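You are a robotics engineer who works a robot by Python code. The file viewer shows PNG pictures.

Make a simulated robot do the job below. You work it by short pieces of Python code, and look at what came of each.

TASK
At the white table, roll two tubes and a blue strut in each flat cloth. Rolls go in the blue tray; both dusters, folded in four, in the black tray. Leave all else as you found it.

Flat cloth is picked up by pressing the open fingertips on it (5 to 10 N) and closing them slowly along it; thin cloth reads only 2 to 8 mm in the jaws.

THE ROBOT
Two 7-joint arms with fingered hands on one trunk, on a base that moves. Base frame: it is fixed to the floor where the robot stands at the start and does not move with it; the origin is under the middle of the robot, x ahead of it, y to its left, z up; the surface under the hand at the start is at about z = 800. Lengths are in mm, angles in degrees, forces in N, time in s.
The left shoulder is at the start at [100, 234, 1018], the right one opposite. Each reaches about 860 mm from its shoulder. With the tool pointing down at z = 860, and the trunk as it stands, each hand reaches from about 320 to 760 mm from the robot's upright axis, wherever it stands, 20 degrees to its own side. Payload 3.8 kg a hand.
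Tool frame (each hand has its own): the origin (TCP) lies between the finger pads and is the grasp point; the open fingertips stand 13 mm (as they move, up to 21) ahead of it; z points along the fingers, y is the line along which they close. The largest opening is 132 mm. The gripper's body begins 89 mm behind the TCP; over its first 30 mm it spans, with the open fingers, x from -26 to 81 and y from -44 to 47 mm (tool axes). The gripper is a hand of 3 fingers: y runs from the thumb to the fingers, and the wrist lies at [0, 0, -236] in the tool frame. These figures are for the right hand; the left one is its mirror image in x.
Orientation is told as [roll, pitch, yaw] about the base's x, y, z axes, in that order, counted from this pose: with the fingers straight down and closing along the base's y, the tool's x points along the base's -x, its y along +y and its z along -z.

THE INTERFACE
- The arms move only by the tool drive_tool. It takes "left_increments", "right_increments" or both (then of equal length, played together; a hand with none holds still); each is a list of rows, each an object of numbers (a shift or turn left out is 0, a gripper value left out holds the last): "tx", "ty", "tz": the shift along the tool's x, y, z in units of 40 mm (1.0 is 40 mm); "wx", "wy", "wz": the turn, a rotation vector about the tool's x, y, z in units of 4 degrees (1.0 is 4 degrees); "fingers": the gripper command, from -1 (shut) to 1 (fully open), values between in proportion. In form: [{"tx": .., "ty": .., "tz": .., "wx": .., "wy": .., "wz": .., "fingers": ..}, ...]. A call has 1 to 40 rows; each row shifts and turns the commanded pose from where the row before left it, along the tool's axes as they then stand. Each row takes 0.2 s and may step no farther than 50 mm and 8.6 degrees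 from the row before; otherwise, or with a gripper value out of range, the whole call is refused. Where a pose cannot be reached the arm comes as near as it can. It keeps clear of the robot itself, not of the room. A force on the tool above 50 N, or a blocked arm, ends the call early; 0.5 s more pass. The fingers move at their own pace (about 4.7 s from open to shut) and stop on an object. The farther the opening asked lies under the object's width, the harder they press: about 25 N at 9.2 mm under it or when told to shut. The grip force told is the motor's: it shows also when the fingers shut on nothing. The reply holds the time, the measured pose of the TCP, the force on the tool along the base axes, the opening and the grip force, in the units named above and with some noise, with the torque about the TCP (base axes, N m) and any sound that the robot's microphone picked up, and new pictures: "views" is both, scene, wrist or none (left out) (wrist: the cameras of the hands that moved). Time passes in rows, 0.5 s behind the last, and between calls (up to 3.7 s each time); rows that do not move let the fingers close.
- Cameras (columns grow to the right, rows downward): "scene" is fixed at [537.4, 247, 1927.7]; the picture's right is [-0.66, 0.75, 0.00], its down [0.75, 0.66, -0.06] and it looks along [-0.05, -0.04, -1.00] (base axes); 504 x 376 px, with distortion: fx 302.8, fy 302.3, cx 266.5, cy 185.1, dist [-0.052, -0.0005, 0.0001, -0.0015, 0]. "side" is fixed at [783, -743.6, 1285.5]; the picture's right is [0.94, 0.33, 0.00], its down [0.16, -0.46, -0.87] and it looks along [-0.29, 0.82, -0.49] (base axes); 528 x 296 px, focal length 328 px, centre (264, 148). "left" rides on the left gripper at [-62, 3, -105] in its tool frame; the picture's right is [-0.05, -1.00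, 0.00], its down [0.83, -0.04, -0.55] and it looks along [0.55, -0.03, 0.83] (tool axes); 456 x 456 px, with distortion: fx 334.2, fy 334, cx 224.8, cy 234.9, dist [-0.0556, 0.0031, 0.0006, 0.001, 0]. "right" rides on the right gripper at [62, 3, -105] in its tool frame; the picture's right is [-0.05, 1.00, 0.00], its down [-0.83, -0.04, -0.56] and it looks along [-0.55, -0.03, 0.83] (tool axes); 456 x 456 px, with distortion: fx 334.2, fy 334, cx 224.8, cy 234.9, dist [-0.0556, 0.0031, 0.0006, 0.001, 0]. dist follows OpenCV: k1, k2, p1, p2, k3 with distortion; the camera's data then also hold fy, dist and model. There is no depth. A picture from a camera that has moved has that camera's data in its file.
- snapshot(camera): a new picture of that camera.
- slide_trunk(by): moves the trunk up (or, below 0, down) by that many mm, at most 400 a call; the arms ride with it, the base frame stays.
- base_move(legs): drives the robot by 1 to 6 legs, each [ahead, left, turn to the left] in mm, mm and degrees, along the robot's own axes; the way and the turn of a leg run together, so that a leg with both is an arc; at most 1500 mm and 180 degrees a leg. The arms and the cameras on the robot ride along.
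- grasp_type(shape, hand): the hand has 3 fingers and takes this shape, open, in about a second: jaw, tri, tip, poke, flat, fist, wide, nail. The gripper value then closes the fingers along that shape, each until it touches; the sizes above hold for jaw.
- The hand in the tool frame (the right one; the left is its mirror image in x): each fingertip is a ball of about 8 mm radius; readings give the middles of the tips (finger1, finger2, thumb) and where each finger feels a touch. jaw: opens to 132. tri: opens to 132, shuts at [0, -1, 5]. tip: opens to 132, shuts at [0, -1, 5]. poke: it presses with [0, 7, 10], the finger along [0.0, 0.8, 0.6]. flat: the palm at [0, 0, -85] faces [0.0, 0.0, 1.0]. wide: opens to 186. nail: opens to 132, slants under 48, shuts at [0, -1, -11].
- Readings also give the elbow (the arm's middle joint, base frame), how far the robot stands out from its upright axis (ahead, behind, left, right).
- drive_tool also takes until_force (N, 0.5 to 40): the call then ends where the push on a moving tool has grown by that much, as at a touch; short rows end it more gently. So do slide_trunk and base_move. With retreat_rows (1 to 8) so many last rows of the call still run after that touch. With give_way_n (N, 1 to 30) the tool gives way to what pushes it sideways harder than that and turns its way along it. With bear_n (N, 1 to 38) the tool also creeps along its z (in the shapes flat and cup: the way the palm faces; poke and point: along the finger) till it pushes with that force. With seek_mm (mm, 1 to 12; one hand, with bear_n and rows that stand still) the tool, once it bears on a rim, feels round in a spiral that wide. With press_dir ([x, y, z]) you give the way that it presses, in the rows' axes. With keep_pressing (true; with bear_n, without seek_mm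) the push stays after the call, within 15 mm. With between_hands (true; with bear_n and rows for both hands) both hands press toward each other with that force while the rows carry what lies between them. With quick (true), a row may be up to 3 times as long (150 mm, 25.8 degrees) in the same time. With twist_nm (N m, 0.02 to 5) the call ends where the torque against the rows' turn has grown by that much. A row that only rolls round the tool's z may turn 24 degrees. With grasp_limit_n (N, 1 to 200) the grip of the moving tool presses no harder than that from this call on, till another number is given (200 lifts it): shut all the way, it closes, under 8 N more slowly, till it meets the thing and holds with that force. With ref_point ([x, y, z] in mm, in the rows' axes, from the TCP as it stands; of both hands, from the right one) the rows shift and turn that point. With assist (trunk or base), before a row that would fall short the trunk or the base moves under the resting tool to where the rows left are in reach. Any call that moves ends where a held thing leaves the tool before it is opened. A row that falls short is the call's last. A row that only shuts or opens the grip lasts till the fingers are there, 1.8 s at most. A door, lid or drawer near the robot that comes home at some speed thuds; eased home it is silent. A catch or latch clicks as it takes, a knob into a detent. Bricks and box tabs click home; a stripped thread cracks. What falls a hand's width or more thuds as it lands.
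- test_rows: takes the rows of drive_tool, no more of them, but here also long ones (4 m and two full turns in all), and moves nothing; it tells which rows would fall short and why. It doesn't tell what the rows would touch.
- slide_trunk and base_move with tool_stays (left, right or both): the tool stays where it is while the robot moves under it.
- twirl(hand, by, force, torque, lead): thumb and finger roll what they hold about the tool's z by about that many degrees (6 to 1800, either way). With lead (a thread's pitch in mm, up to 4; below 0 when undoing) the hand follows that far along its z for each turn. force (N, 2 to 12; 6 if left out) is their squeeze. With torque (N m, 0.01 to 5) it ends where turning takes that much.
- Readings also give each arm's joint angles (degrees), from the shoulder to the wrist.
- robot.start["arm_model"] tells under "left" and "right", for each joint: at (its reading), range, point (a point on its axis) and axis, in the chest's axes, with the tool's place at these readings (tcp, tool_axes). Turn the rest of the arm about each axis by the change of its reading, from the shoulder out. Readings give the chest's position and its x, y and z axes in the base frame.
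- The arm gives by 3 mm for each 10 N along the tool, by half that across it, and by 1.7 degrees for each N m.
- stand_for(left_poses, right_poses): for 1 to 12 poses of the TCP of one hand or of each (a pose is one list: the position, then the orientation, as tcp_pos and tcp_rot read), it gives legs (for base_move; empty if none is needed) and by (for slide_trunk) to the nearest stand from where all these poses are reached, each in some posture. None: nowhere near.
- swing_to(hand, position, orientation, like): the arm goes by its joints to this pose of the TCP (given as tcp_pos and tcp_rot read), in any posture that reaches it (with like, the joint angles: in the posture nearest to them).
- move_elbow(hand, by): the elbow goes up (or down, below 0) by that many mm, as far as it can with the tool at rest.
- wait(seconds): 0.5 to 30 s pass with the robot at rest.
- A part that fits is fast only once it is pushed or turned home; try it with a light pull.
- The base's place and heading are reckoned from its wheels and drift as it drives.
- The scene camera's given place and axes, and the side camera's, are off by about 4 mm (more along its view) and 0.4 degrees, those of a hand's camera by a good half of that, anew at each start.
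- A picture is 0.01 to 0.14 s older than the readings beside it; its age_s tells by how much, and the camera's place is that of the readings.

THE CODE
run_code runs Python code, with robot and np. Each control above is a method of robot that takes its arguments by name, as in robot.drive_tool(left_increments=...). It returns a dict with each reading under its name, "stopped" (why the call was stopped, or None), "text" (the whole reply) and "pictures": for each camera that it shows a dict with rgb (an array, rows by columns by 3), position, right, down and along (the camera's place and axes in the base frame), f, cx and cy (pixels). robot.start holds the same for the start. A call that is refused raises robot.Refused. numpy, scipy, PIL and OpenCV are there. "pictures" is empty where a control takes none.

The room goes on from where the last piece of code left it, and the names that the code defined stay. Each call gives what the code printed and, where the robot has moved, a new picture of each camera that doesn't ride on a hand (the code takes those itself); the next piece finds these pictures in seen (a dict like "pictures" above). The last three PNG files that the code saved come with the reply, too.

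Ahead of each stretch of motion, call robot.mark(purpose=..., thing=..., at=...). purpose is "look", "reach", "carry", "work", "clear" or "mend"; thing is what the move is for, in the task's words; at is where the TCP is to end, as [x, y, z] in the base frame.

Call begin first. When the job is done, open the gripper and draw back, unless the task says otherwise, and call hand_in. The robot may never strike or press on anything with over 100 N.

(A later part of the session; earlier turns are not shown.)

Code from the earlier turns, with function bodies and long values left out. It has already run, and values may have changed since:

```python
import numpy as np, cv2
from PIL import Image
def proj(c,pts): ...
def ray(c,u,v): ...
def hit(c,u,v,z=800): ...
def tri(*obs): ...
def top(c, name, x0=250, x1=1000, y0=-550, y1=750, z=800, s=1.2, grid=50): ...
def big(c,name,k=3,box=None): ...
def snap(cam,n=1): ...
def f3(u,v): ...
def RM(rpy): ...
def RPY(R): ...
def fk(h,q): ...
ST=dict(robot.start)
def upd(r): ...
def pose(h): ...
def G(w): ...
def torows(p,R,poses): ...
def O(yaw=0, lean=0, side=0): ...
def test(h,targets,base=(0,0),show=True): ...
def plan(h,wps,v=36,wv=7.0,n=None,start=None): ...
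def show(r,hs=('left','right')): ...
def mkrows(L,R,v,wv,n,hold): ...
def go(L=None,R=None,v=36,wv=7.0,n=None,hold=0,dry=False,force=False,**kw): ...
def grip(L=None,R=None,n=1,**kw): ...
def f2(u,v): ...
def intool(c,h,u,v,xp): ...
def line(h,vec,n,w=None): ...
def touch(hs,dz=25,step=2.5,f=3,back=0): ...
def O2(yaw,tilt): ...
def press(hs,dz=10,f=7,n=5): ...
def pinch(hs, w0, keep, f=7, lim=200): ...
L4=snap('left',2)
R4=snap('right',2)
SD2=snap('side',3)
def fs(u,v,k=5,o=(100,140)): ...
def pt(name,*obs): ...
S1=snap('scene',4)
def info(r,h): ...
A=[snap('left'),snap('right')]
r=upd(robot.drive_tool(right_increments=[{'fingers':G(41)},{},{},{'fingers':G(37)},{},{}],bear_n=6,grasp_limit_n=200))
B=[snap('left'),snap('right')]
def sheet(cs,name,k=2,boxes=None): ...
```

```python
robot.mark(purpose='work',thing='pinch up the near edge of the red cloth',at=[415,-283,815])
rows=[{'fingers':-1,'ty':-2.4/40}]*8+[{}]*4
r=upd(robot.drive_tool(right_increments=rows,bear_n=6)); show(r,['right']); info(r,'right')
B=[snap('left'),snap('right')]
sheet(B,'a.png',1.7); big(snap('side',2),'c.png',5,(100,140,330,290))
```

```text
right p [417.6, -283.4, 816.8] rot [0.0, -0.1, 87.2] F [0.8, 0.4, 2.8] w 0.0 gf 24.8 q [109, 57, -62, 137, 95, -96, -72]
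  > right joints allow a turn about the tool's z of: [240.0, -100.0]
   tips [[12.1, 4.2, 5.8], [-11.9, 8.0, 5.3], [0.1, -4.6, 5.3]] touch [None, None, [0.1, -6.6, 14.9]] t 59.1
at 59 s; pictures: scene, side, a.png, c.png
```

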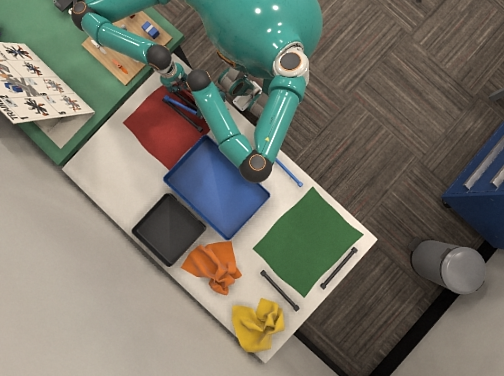

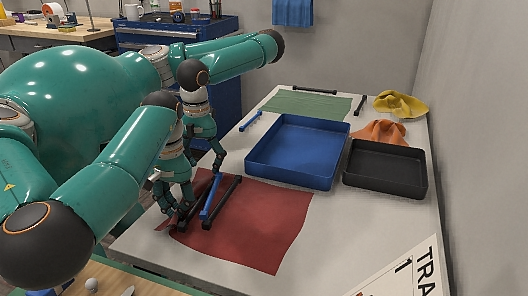

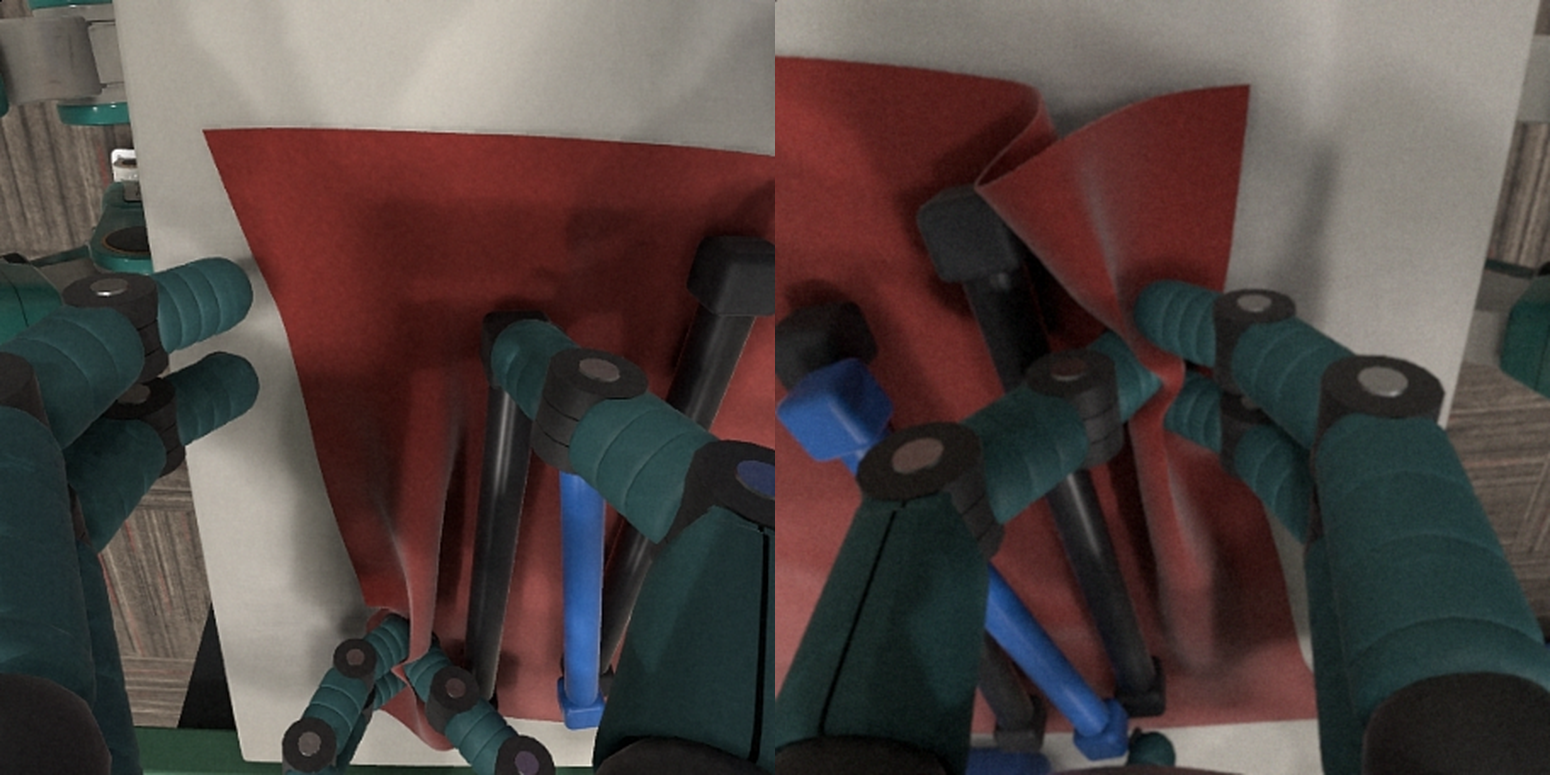

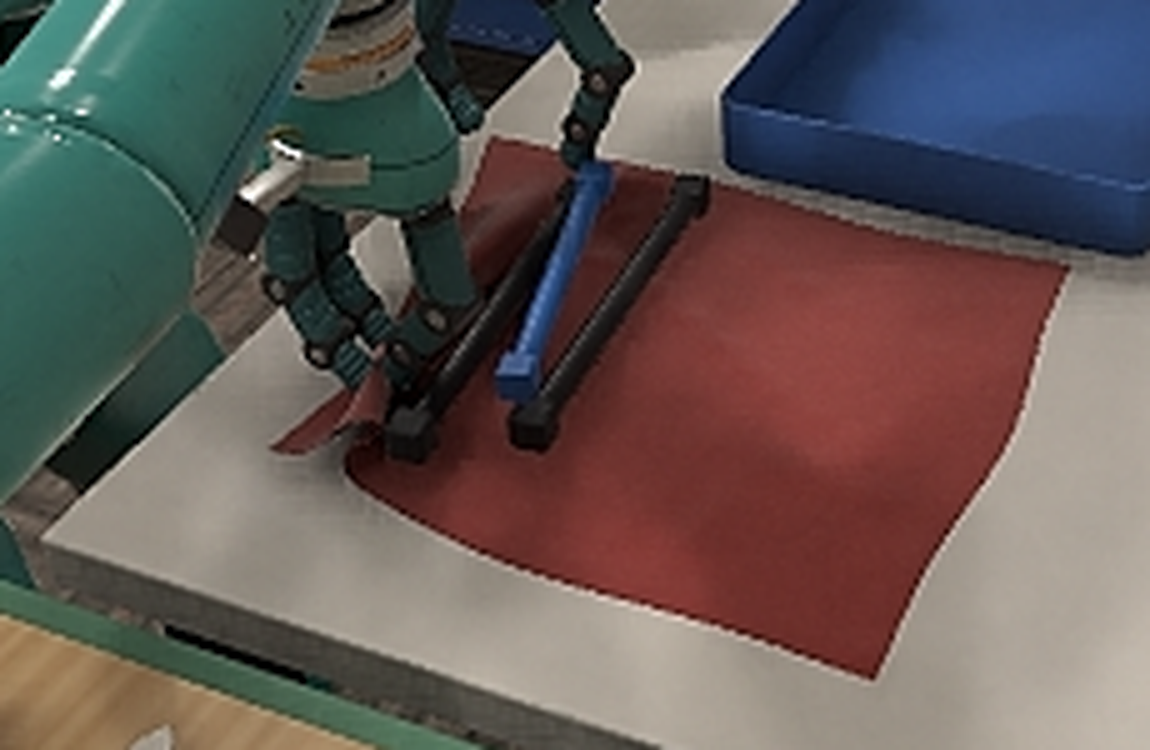

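```python
L4=snap('left',2); top(L4,'a.png',330,520,-300,-40,799,4,20); big(L4,'b.png',2)
print(pose('left'))
```

```text
(array([ 396.4, -132.4,  832.7]), array([[-2.09424199e-02, -9.99774592e-01, -3.48988586e-03],
       [-9.99780683e-01,  2.09422923e-02,  7.31026876e-05],
       [ 0.00000000e+00,  3.49065142e-03, -9.99993908e-01]]))
at 59 s; pictures: a.png, b.png
```

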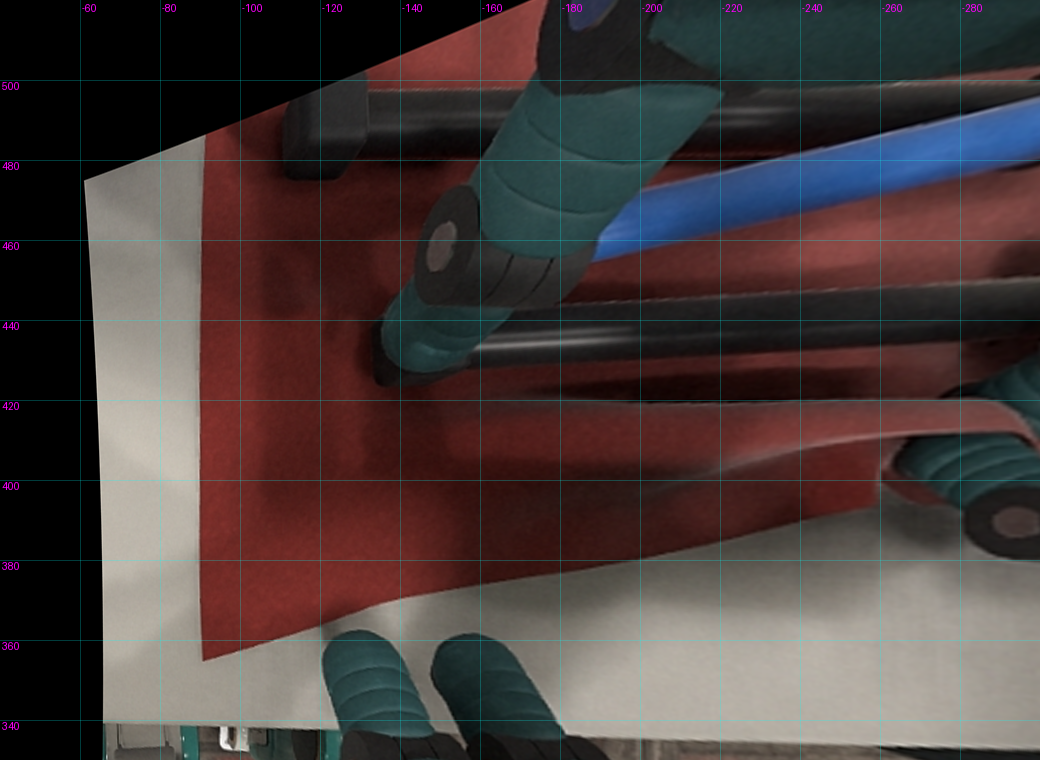

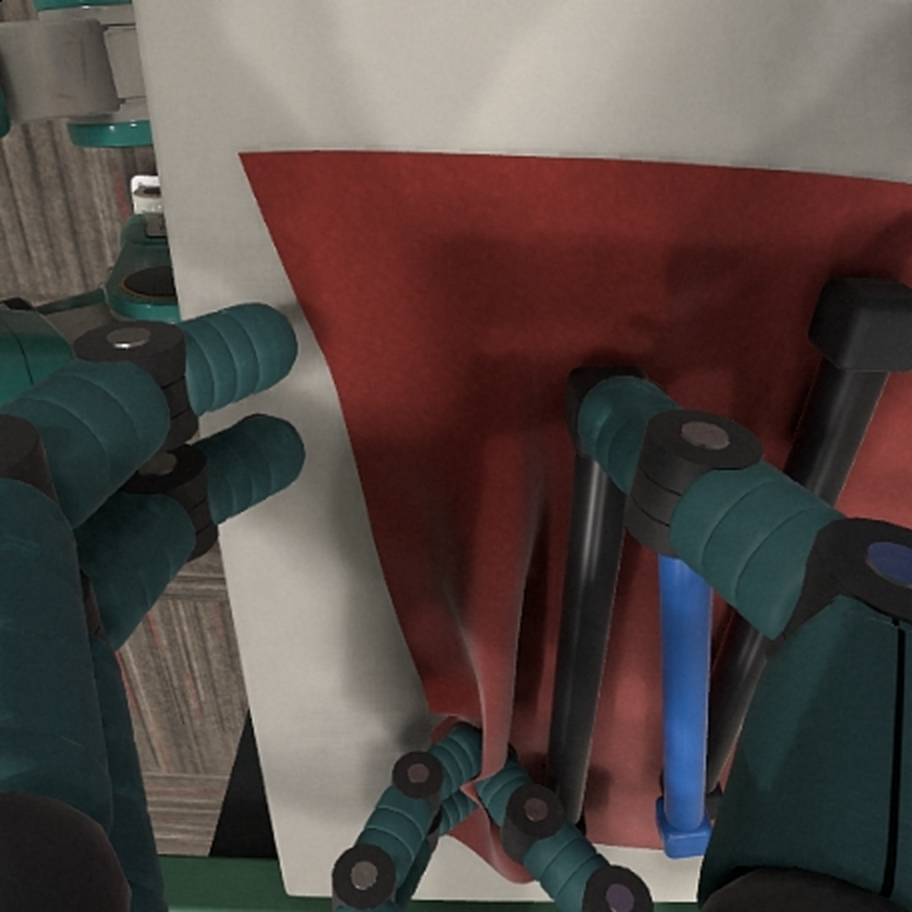

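```python
robot.mark(purpose='reach',thing='near edge of the red cloth',at=[392,-120,812])
go(L=[([392,-121,828],O2(100,0),30),([392,-120,820],O2(100,0),30)],n=4)
r=press(['left'],6,6,4); info(r,'left')
robot.mark(purpose='work',thing='pinch up the near edge of the red cloth',at=[405,-118,812])
def pinch(hs,w0,keep,f=6,lim=200):
    n=max(int(round(w0/5.6)),1); a={}
    for h in hs:
        k=keep[h] if isinstance(keep,dict) else keep
        a[h+'_increments']=[{'fingers':-1,'ty':k*0.9*w0/2/n/40}]*n+[{}]*3
    r=upd(robot.drive_tool(**a,bear_n=f,grasp_limit_n=lim)); show(r,hs)
    for h in hs: info(r,h)
    return r
pinch(['left'],30,-1)
B=[snap('left'),snap('right')]
sheet(B,'a.png',1.7); big(snap('side',2),'c.png',5,(100,140,330,290))
```

```text
left p [391.9, -119.9, 819.8] rot [0.1, 0.0, 99.9] F [0.2, -0.1, -0.2] w 27.9 gf 0.1 q [121, 56, -74, 140, -82, 86, 121]
  > left joints allow a turn about the tool's z of: [290.0, -50.0]
left p [391.7, -120.1, 812.1] rot [0.3, 0.0, 99.8] F [0.4, 0.9, 8.4] w 28.1 gf 0.1 q [120, 56, -75, 140, -83, 86, 121]
  > left joints allow a turn about the tool's z of: [290.0, -50.0]
None
   tips [[-12.2, 22.2, 5.0], [12.1, 22.1, 5.2], [1.1, -25.0, 5.3]] touch None t 62.2
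left p [405.4, -118.3, 812.5] rot [-0.1, 0.1, 99.8] F [1.0, -0.7, 6.6] w 0.0 gf 24.7 q [120, 57, -75, 138, -84, 86, 118]
  > left joints allow a turn about the tool's z of: [290.0, -50.0]
   tips [[-12.0, 7.0, 4.5], [12.5, 4.7, 7.0], [-0.1, -4.7, 4.7]] touch None t 64.3
at 65 s; pictures: scene, side, a.png, c.png
```

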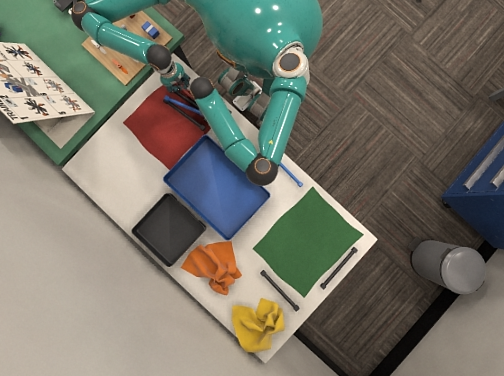

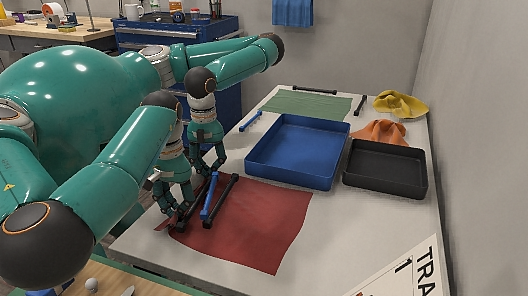

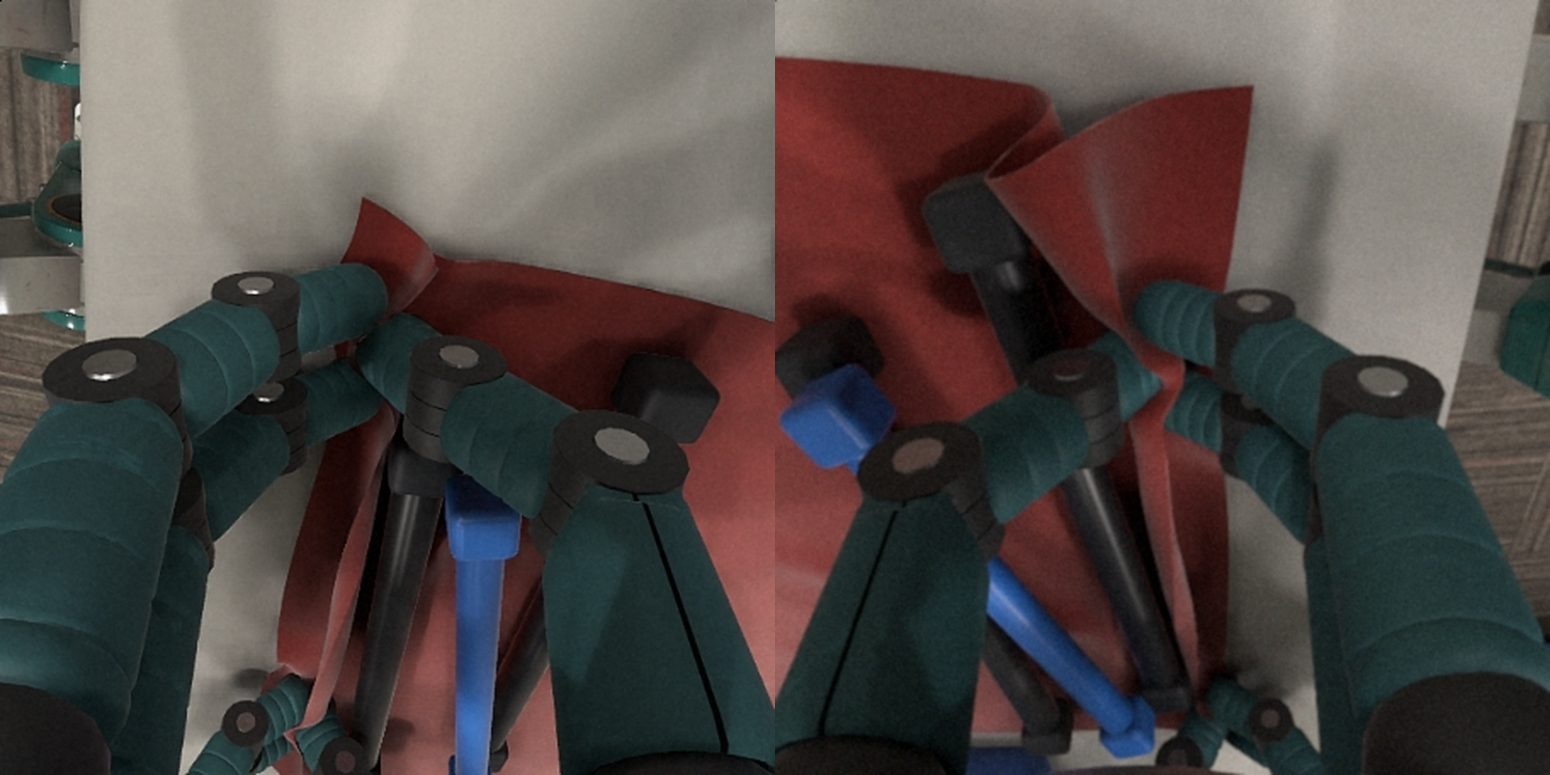

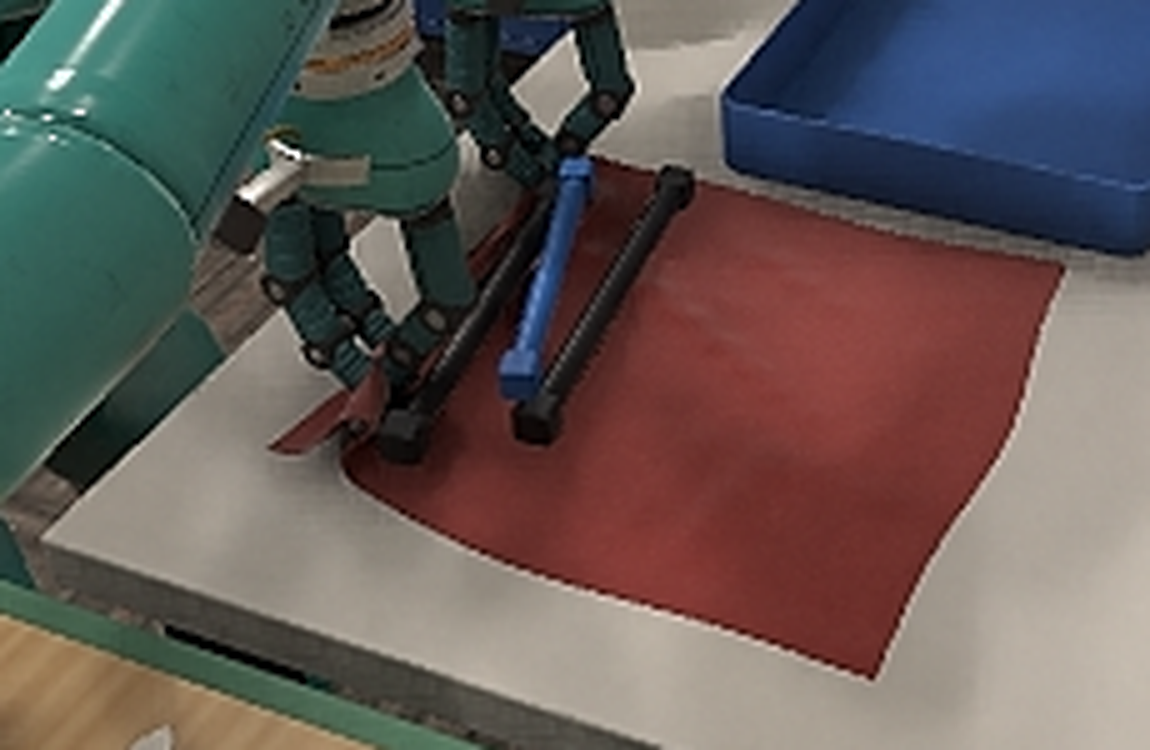

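```python
robot.mark(purpose='work',thing='roll the red cloth over the tubes and strut',at=[465,-203,856])
go(L=[([410,-119,828],O2(98,-2),None),([426,-121,846],O2(94,-6),None),([455,-123,858],O2(91,-12),None)],
   R=[([422,-283,831],O2(87,-2),None),([435,-283,848],O2(88,-6),None),([460,-283,860],O2(89,-12),None)],v=8,wv=3)
def look3(box=(100,140,330,290)):
    B=[snap('left'),snap('right')]
    sheet(B,'a.png',1.7); big(snap('side',2),'c.png',5,box); return B
B=look3()
```

```text
left p [454.8, -122.4, 856.2] rot [11.9, -0.2, 91.0] F [0.0, 0.0, -0.1] w 0.0 gf 25.1 q [120, 57, -70, 119, -68, 93, 90]
right p [459.7, -283.0, 858.8] rot [11.8, 0.0, 89.1] F [-0.6, 0.4, -0.2] w 0.0 gf 25.2 q [110, 56, -58, 119, 109, -101, -88]
  > left joints allow a turn about the tool's z of: [270.0, -90.0]
  > right joints allow a turn about the tool's z of: [270.0, -80.0]
at 68 s; pictures: scene, side, a.png, c.png
```

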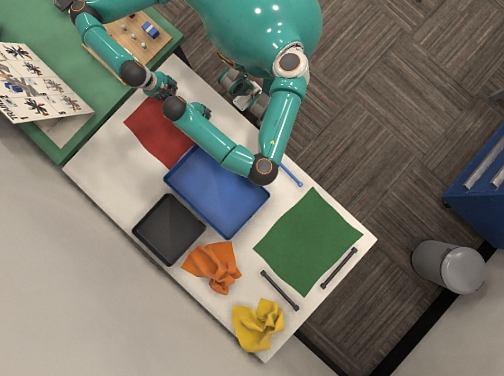

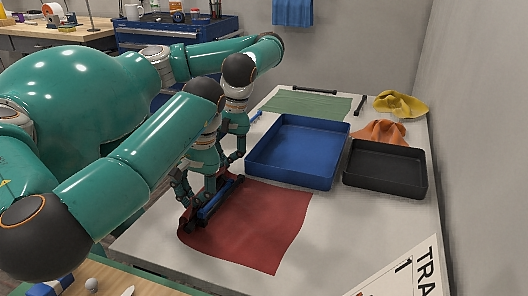

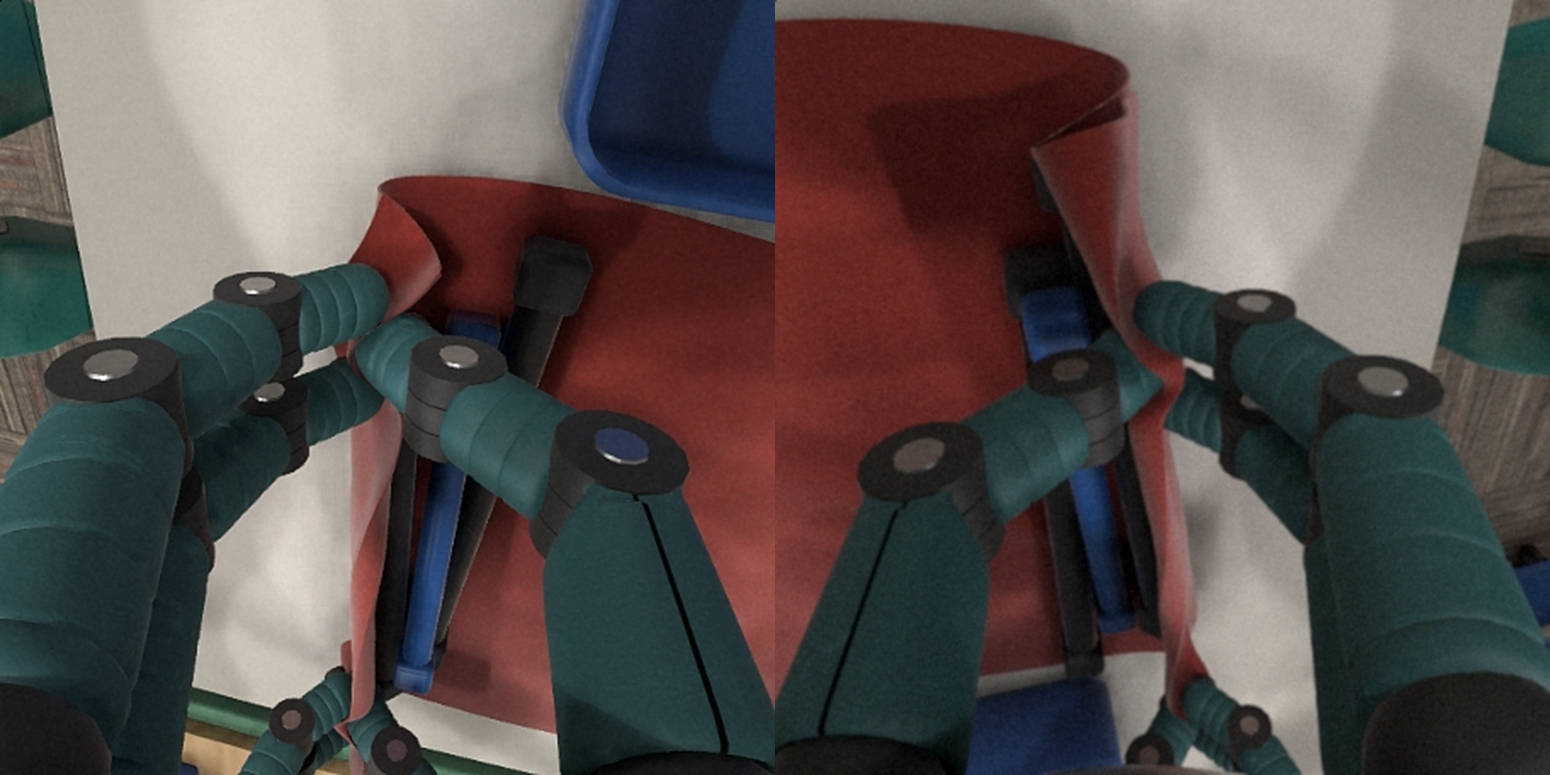

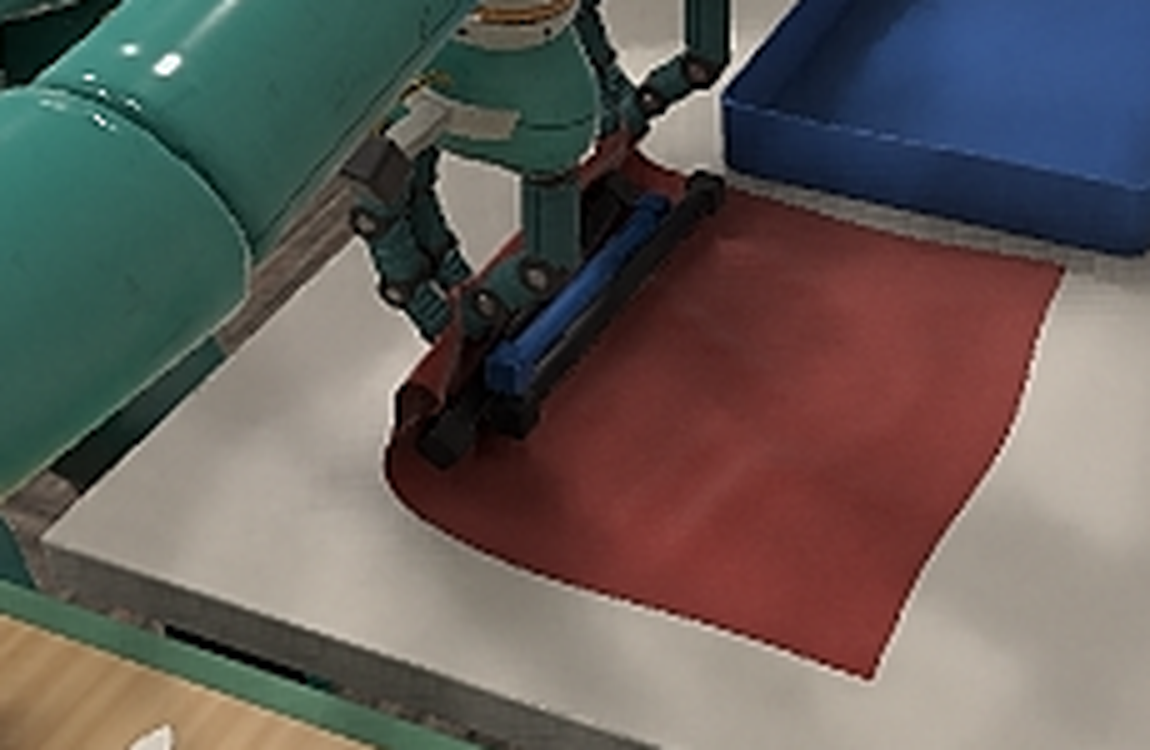

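```python
go(L=[([475,-124,856],O2(90,-24),None),([494,-125,849],O2(90,-38),None)],
   R=[([478,-283,860],O2(89,-24),None),([494,-283,855],O2(89,-38),None)],v=8,wv=4)
B=look3()
```

```text
left p [494.1, -125.3, 848.6] rot [37.9, 0.1, 90.3] F [-0.4, -0.8, 0.3] w 0.0 gf 24.9 q [116, 48, -74, 88, -53, 105, 70]
right p [494.3, -283.4, 854.5] rot [38.3, 0.2, 89.0] F [-0.7, 0.2, -0.1] w 0.0 gf 25.3 q [115, 51, -72, 89, 127, -106, -109]
  > left joints allow a turn about the tool's z of: [250.0, -140.0]
  > right joints allow a turn about the tool's z of: [310.0, -70.0]
at 70 s; pictures: scene, side, a.png, c.png
```

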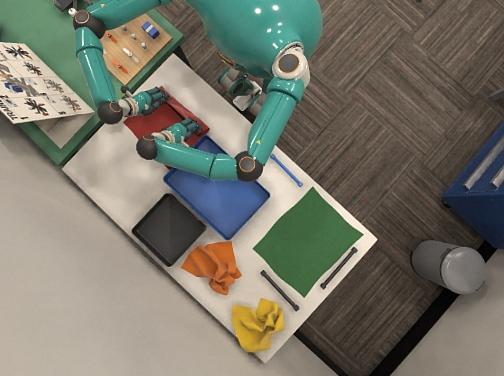

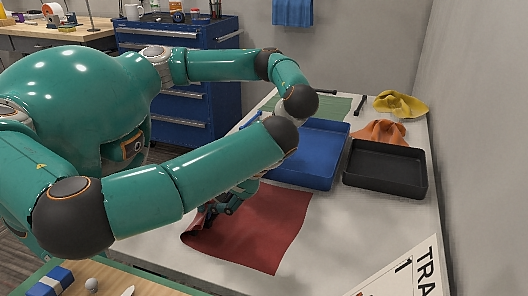

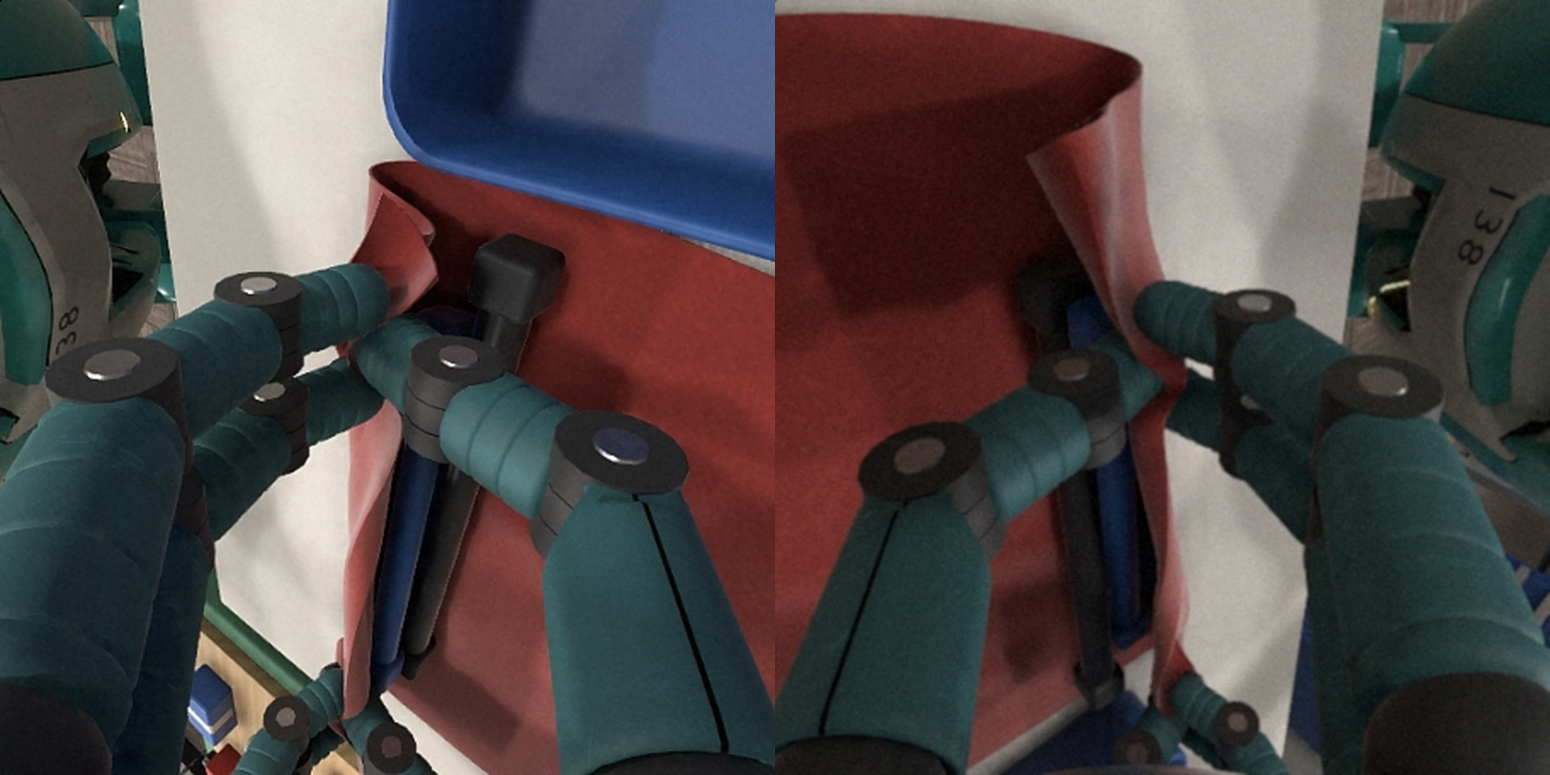

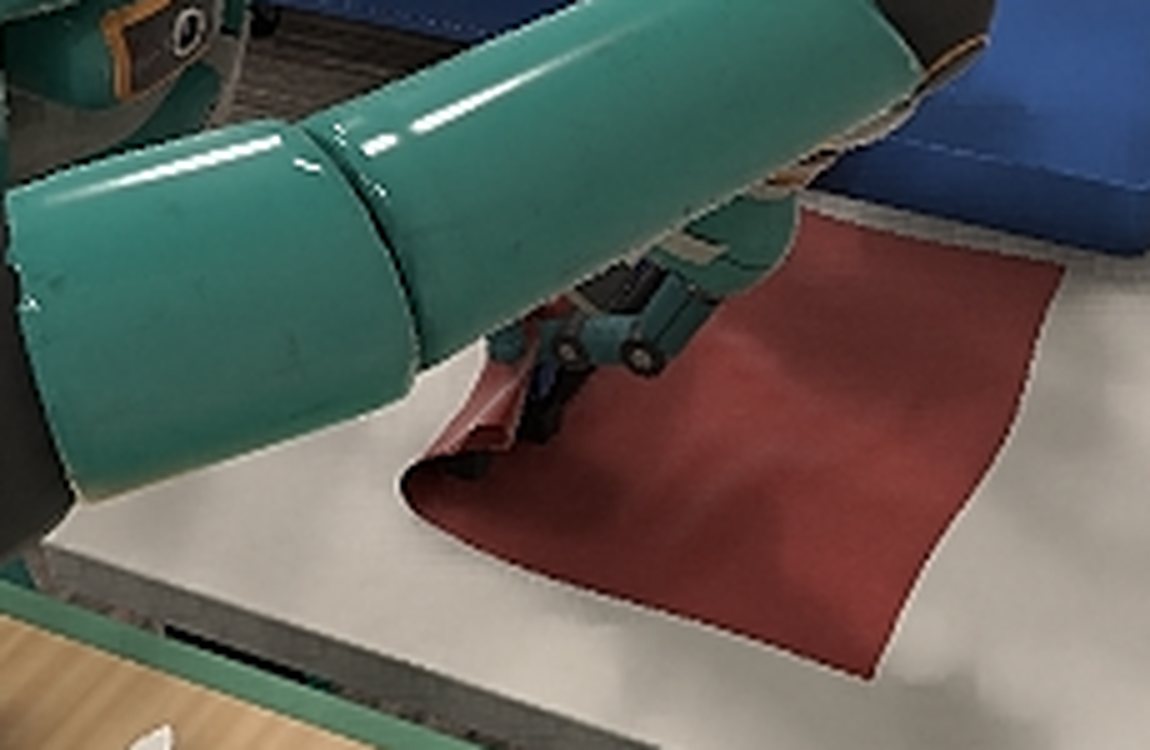

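```python
def fl(u,v): return ((u+.5)/1.7-.5,(v+.5)/1.7-.5)
def fr(u,v): return ((u-775+.5)/1.7-.5,(v+.5)/1.7-.5)
SD2=snap('side',2)
pt('far tube L',(B[0],*fl(518,275)),(B[1],*fr(1100,685)))
pt('far tube R',(B[0],*fl(415,662)),(B[1],*fr(1050,295)))
pt('strut L',(B[0],*fl(450,325)),(B[1],*fr(1130,632)))
pt('strut R',(B[0],*fl(385,675)),(B[1],*fr(1090,325)))
pt('crook R',(SD2,*fs(401,485)),(B[1],*fr(1140,68)))
pt('crest R',(SD2,*fs(513,440)),(B[1],*fr(1027,157)))
print(hit(B[0],*fl(370,172),815),hit(B[1],*fr(1140,68),818))
S1=snap('scene',4); top(S1,'c.png',330,720,-400,-60,815,3,20)
```

```text
far tube L [ 505.6 -111.1  809.7] [1. 1.]
far tube R [ 493.5 -288.   808.9] [1.1 1.1]
strut L [ 487.4 -130.9  808.7] [0. 0.]
strut R [ 489.8 -282.9  823.6] [2.2 2.2]
crook R [ 458.7 -337.7  805.8] [1. 1.]
crest R [ 507.4 -327.6  835.6] [0.6 0.6]
[462.50290301 -94.23920964 815.        ] [ 466.39074923 -338.46259701  818.        ]
at 70 s; pictures: c.png
```

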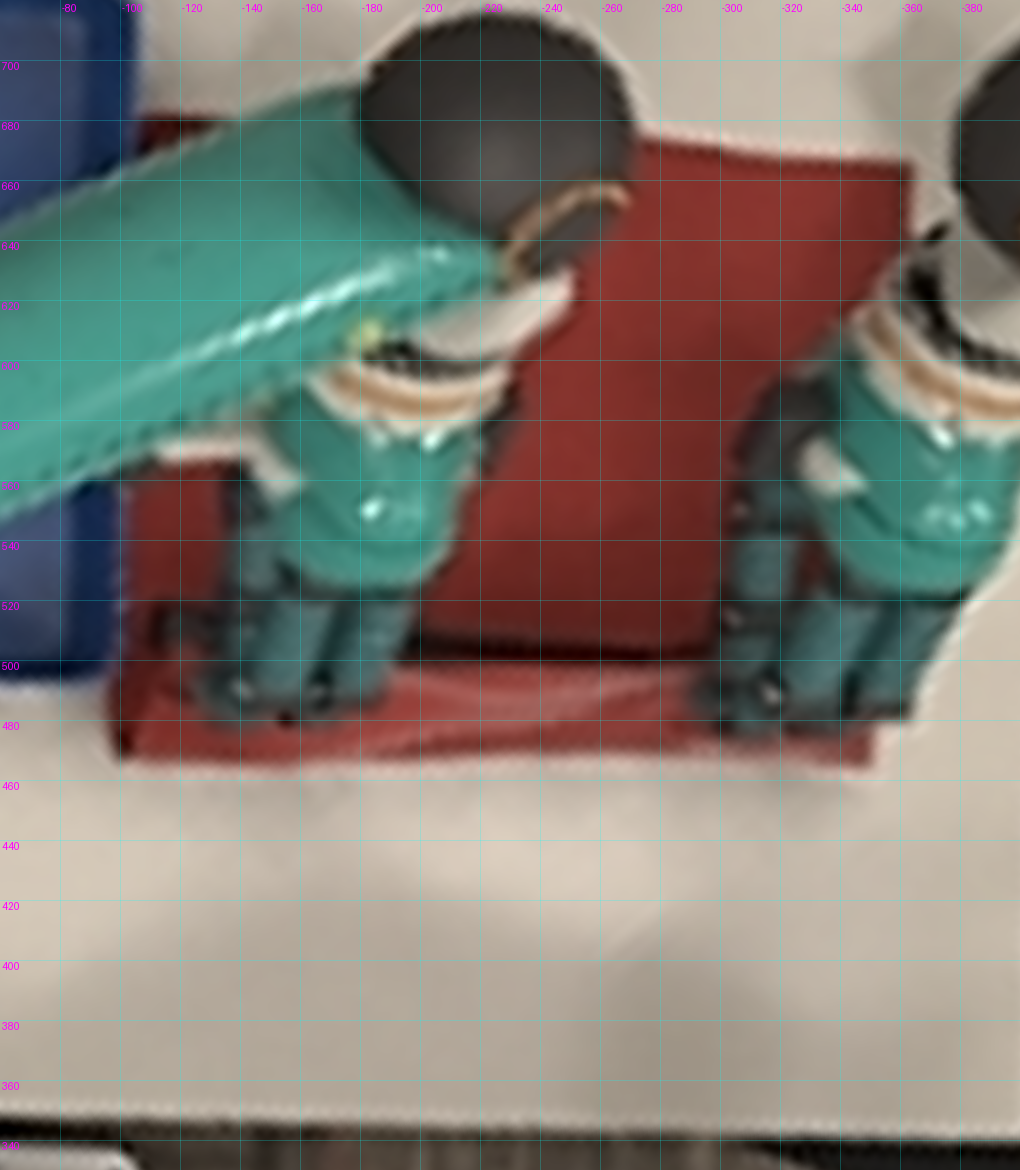

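```python
robot.mark(purpose='clear',thing='near edge of the red cloth',at=[560,-205,880])
grip(L=20,R=20)
go(L=[([525,-127,864],O2(90,-36),30),([590,-135,885],O2(89,-10),30)],
   R=[([525,-283,870],O2(89,-36),30),([590,-283,890],O2(87,-10),30)],v=14,wv=5)
B=look3()
```

```text
left p [494.1, -125.2, 848.6] rot [37.8, 0.1, 90.4] F [-0.4, -0.6, 0.5] w 22.3 gf 0.1 q [116, 48, -74, 88, -53, 105, 70]
right p [494.1, -283.0, 854.8] rot [38.2, 0.2, 89.1] F [-0.8, -0.2, -0.1] w 19.7 gf 0.0 q [115, 51, -72, 89, 127, -106, -109]
  > left joints allow a turn about the tool's z of: [250.0, -140.0]
  > right joints allow a turn about the tool's z of: [310.0, -70.0]
left p [590.3, -135.3, 885.2] rot [10.4, 0.0, 88.7] F [-0.2, -0.1, 0.0] w 31.3 gf 0.0 q [128, 49, -78, 86, -69, 97, 65]
right p [590.7, -283.4, 890.4] rot [10.1, 0.0, 86.6] F [-0.4, 0.0, -0.2] w 27.5 gf 0.0 q [126, 54, -76, 89, 111, -98, -111]
  > left joints allow a turn about the tool's z of: [240.0, -110.0]
  > right joints allow a turn about the tool's z of: [310.0, -60.0]
at 74 s; pictures: scene, side, a.png, c.png
```

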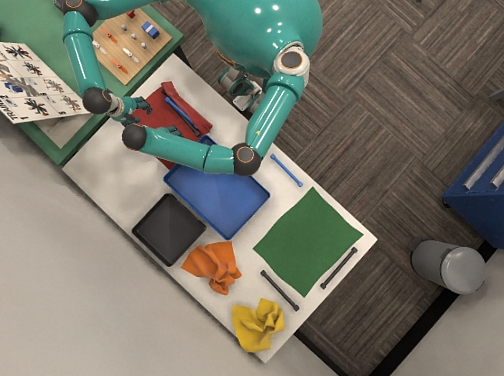

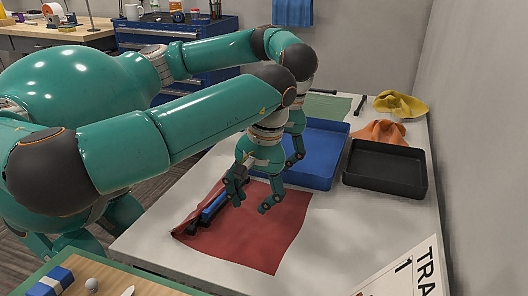

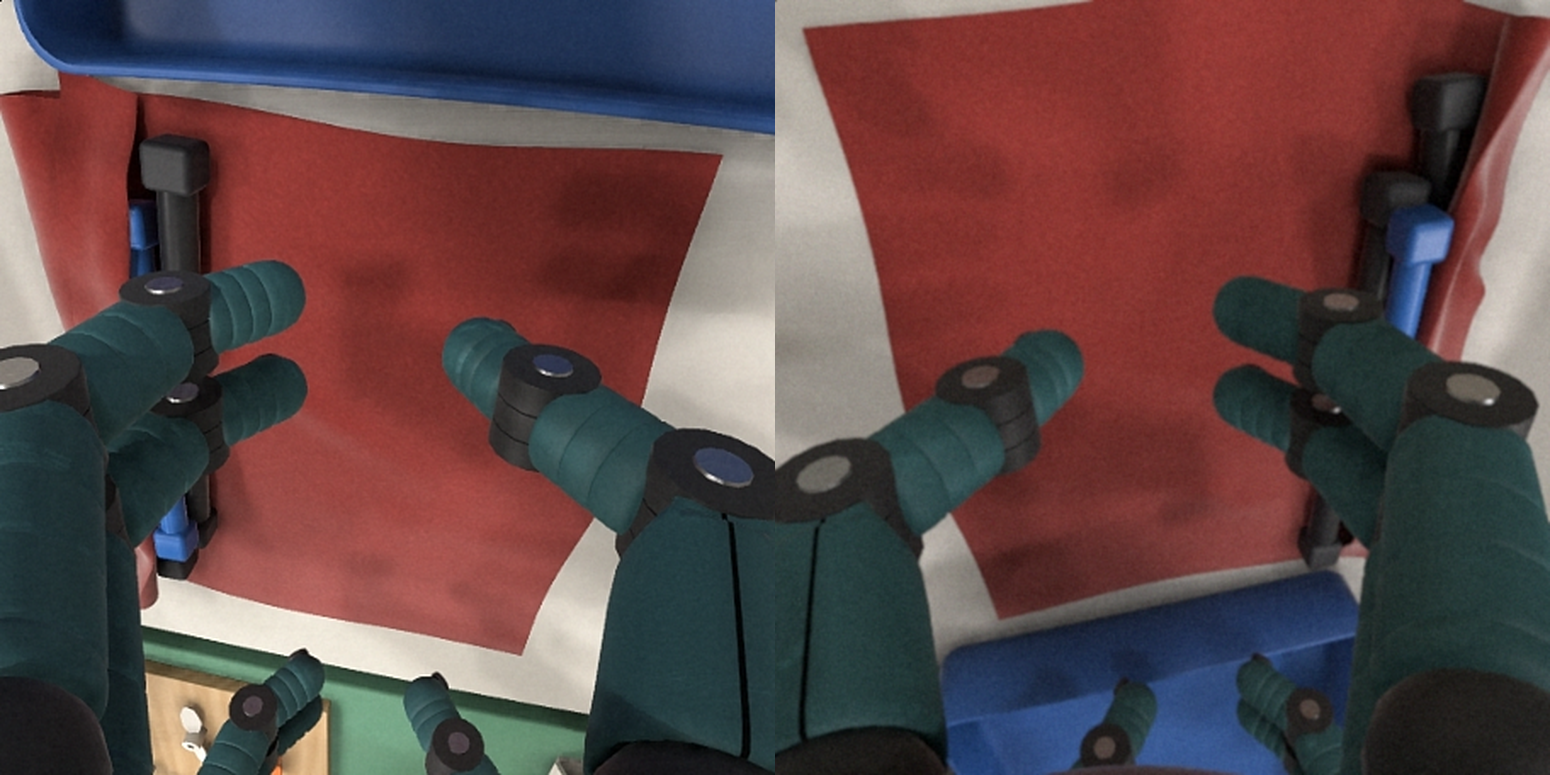

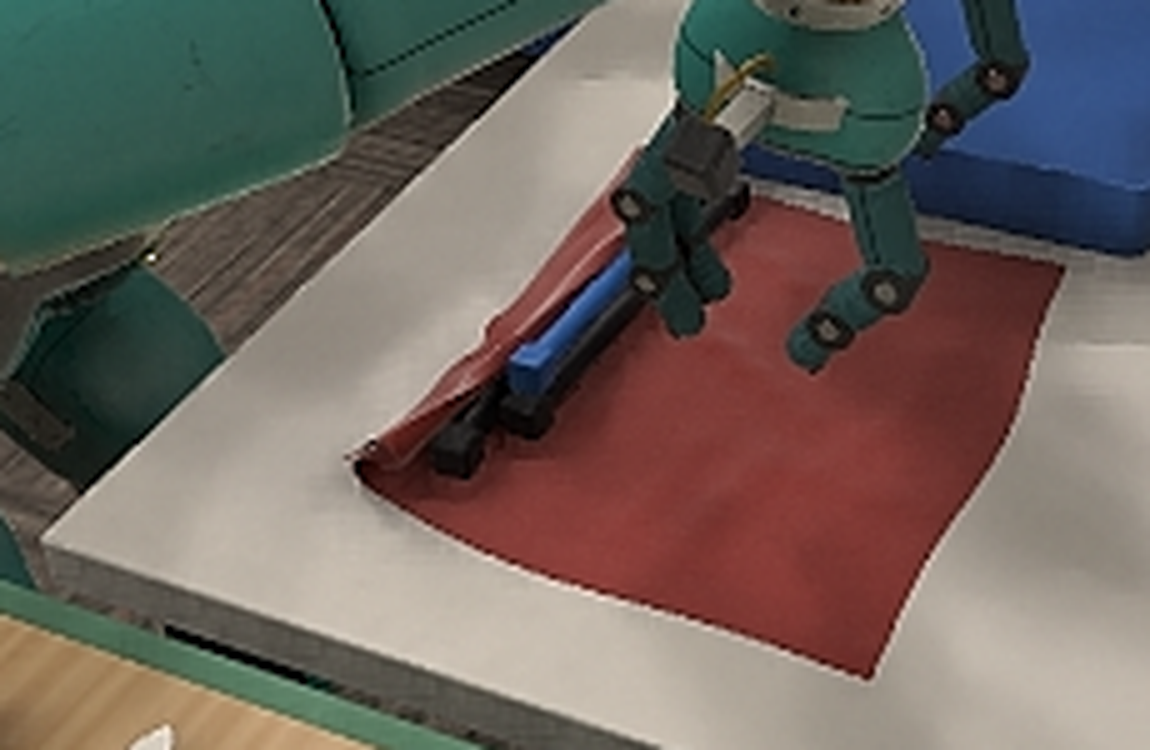

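```python
S1=snap('scene',6); top(S1,'a.png',380,600,-400,-60,810,4,20)
L4=snap('left',3);R4=snap('right',3)
im1=top(L4,None,380,600,-400,-60,812,2.4,0);im2=top(R4,None,380,600,-400,-60,816,2.4,0)
Image.fromarray(np.vstack([im1,im2])).save('b.png')
big(snap('side',6),'c.png',10,(160,160,260,250))
```

```text
at 74 s; pictures: a.png, b.png, c.png
```

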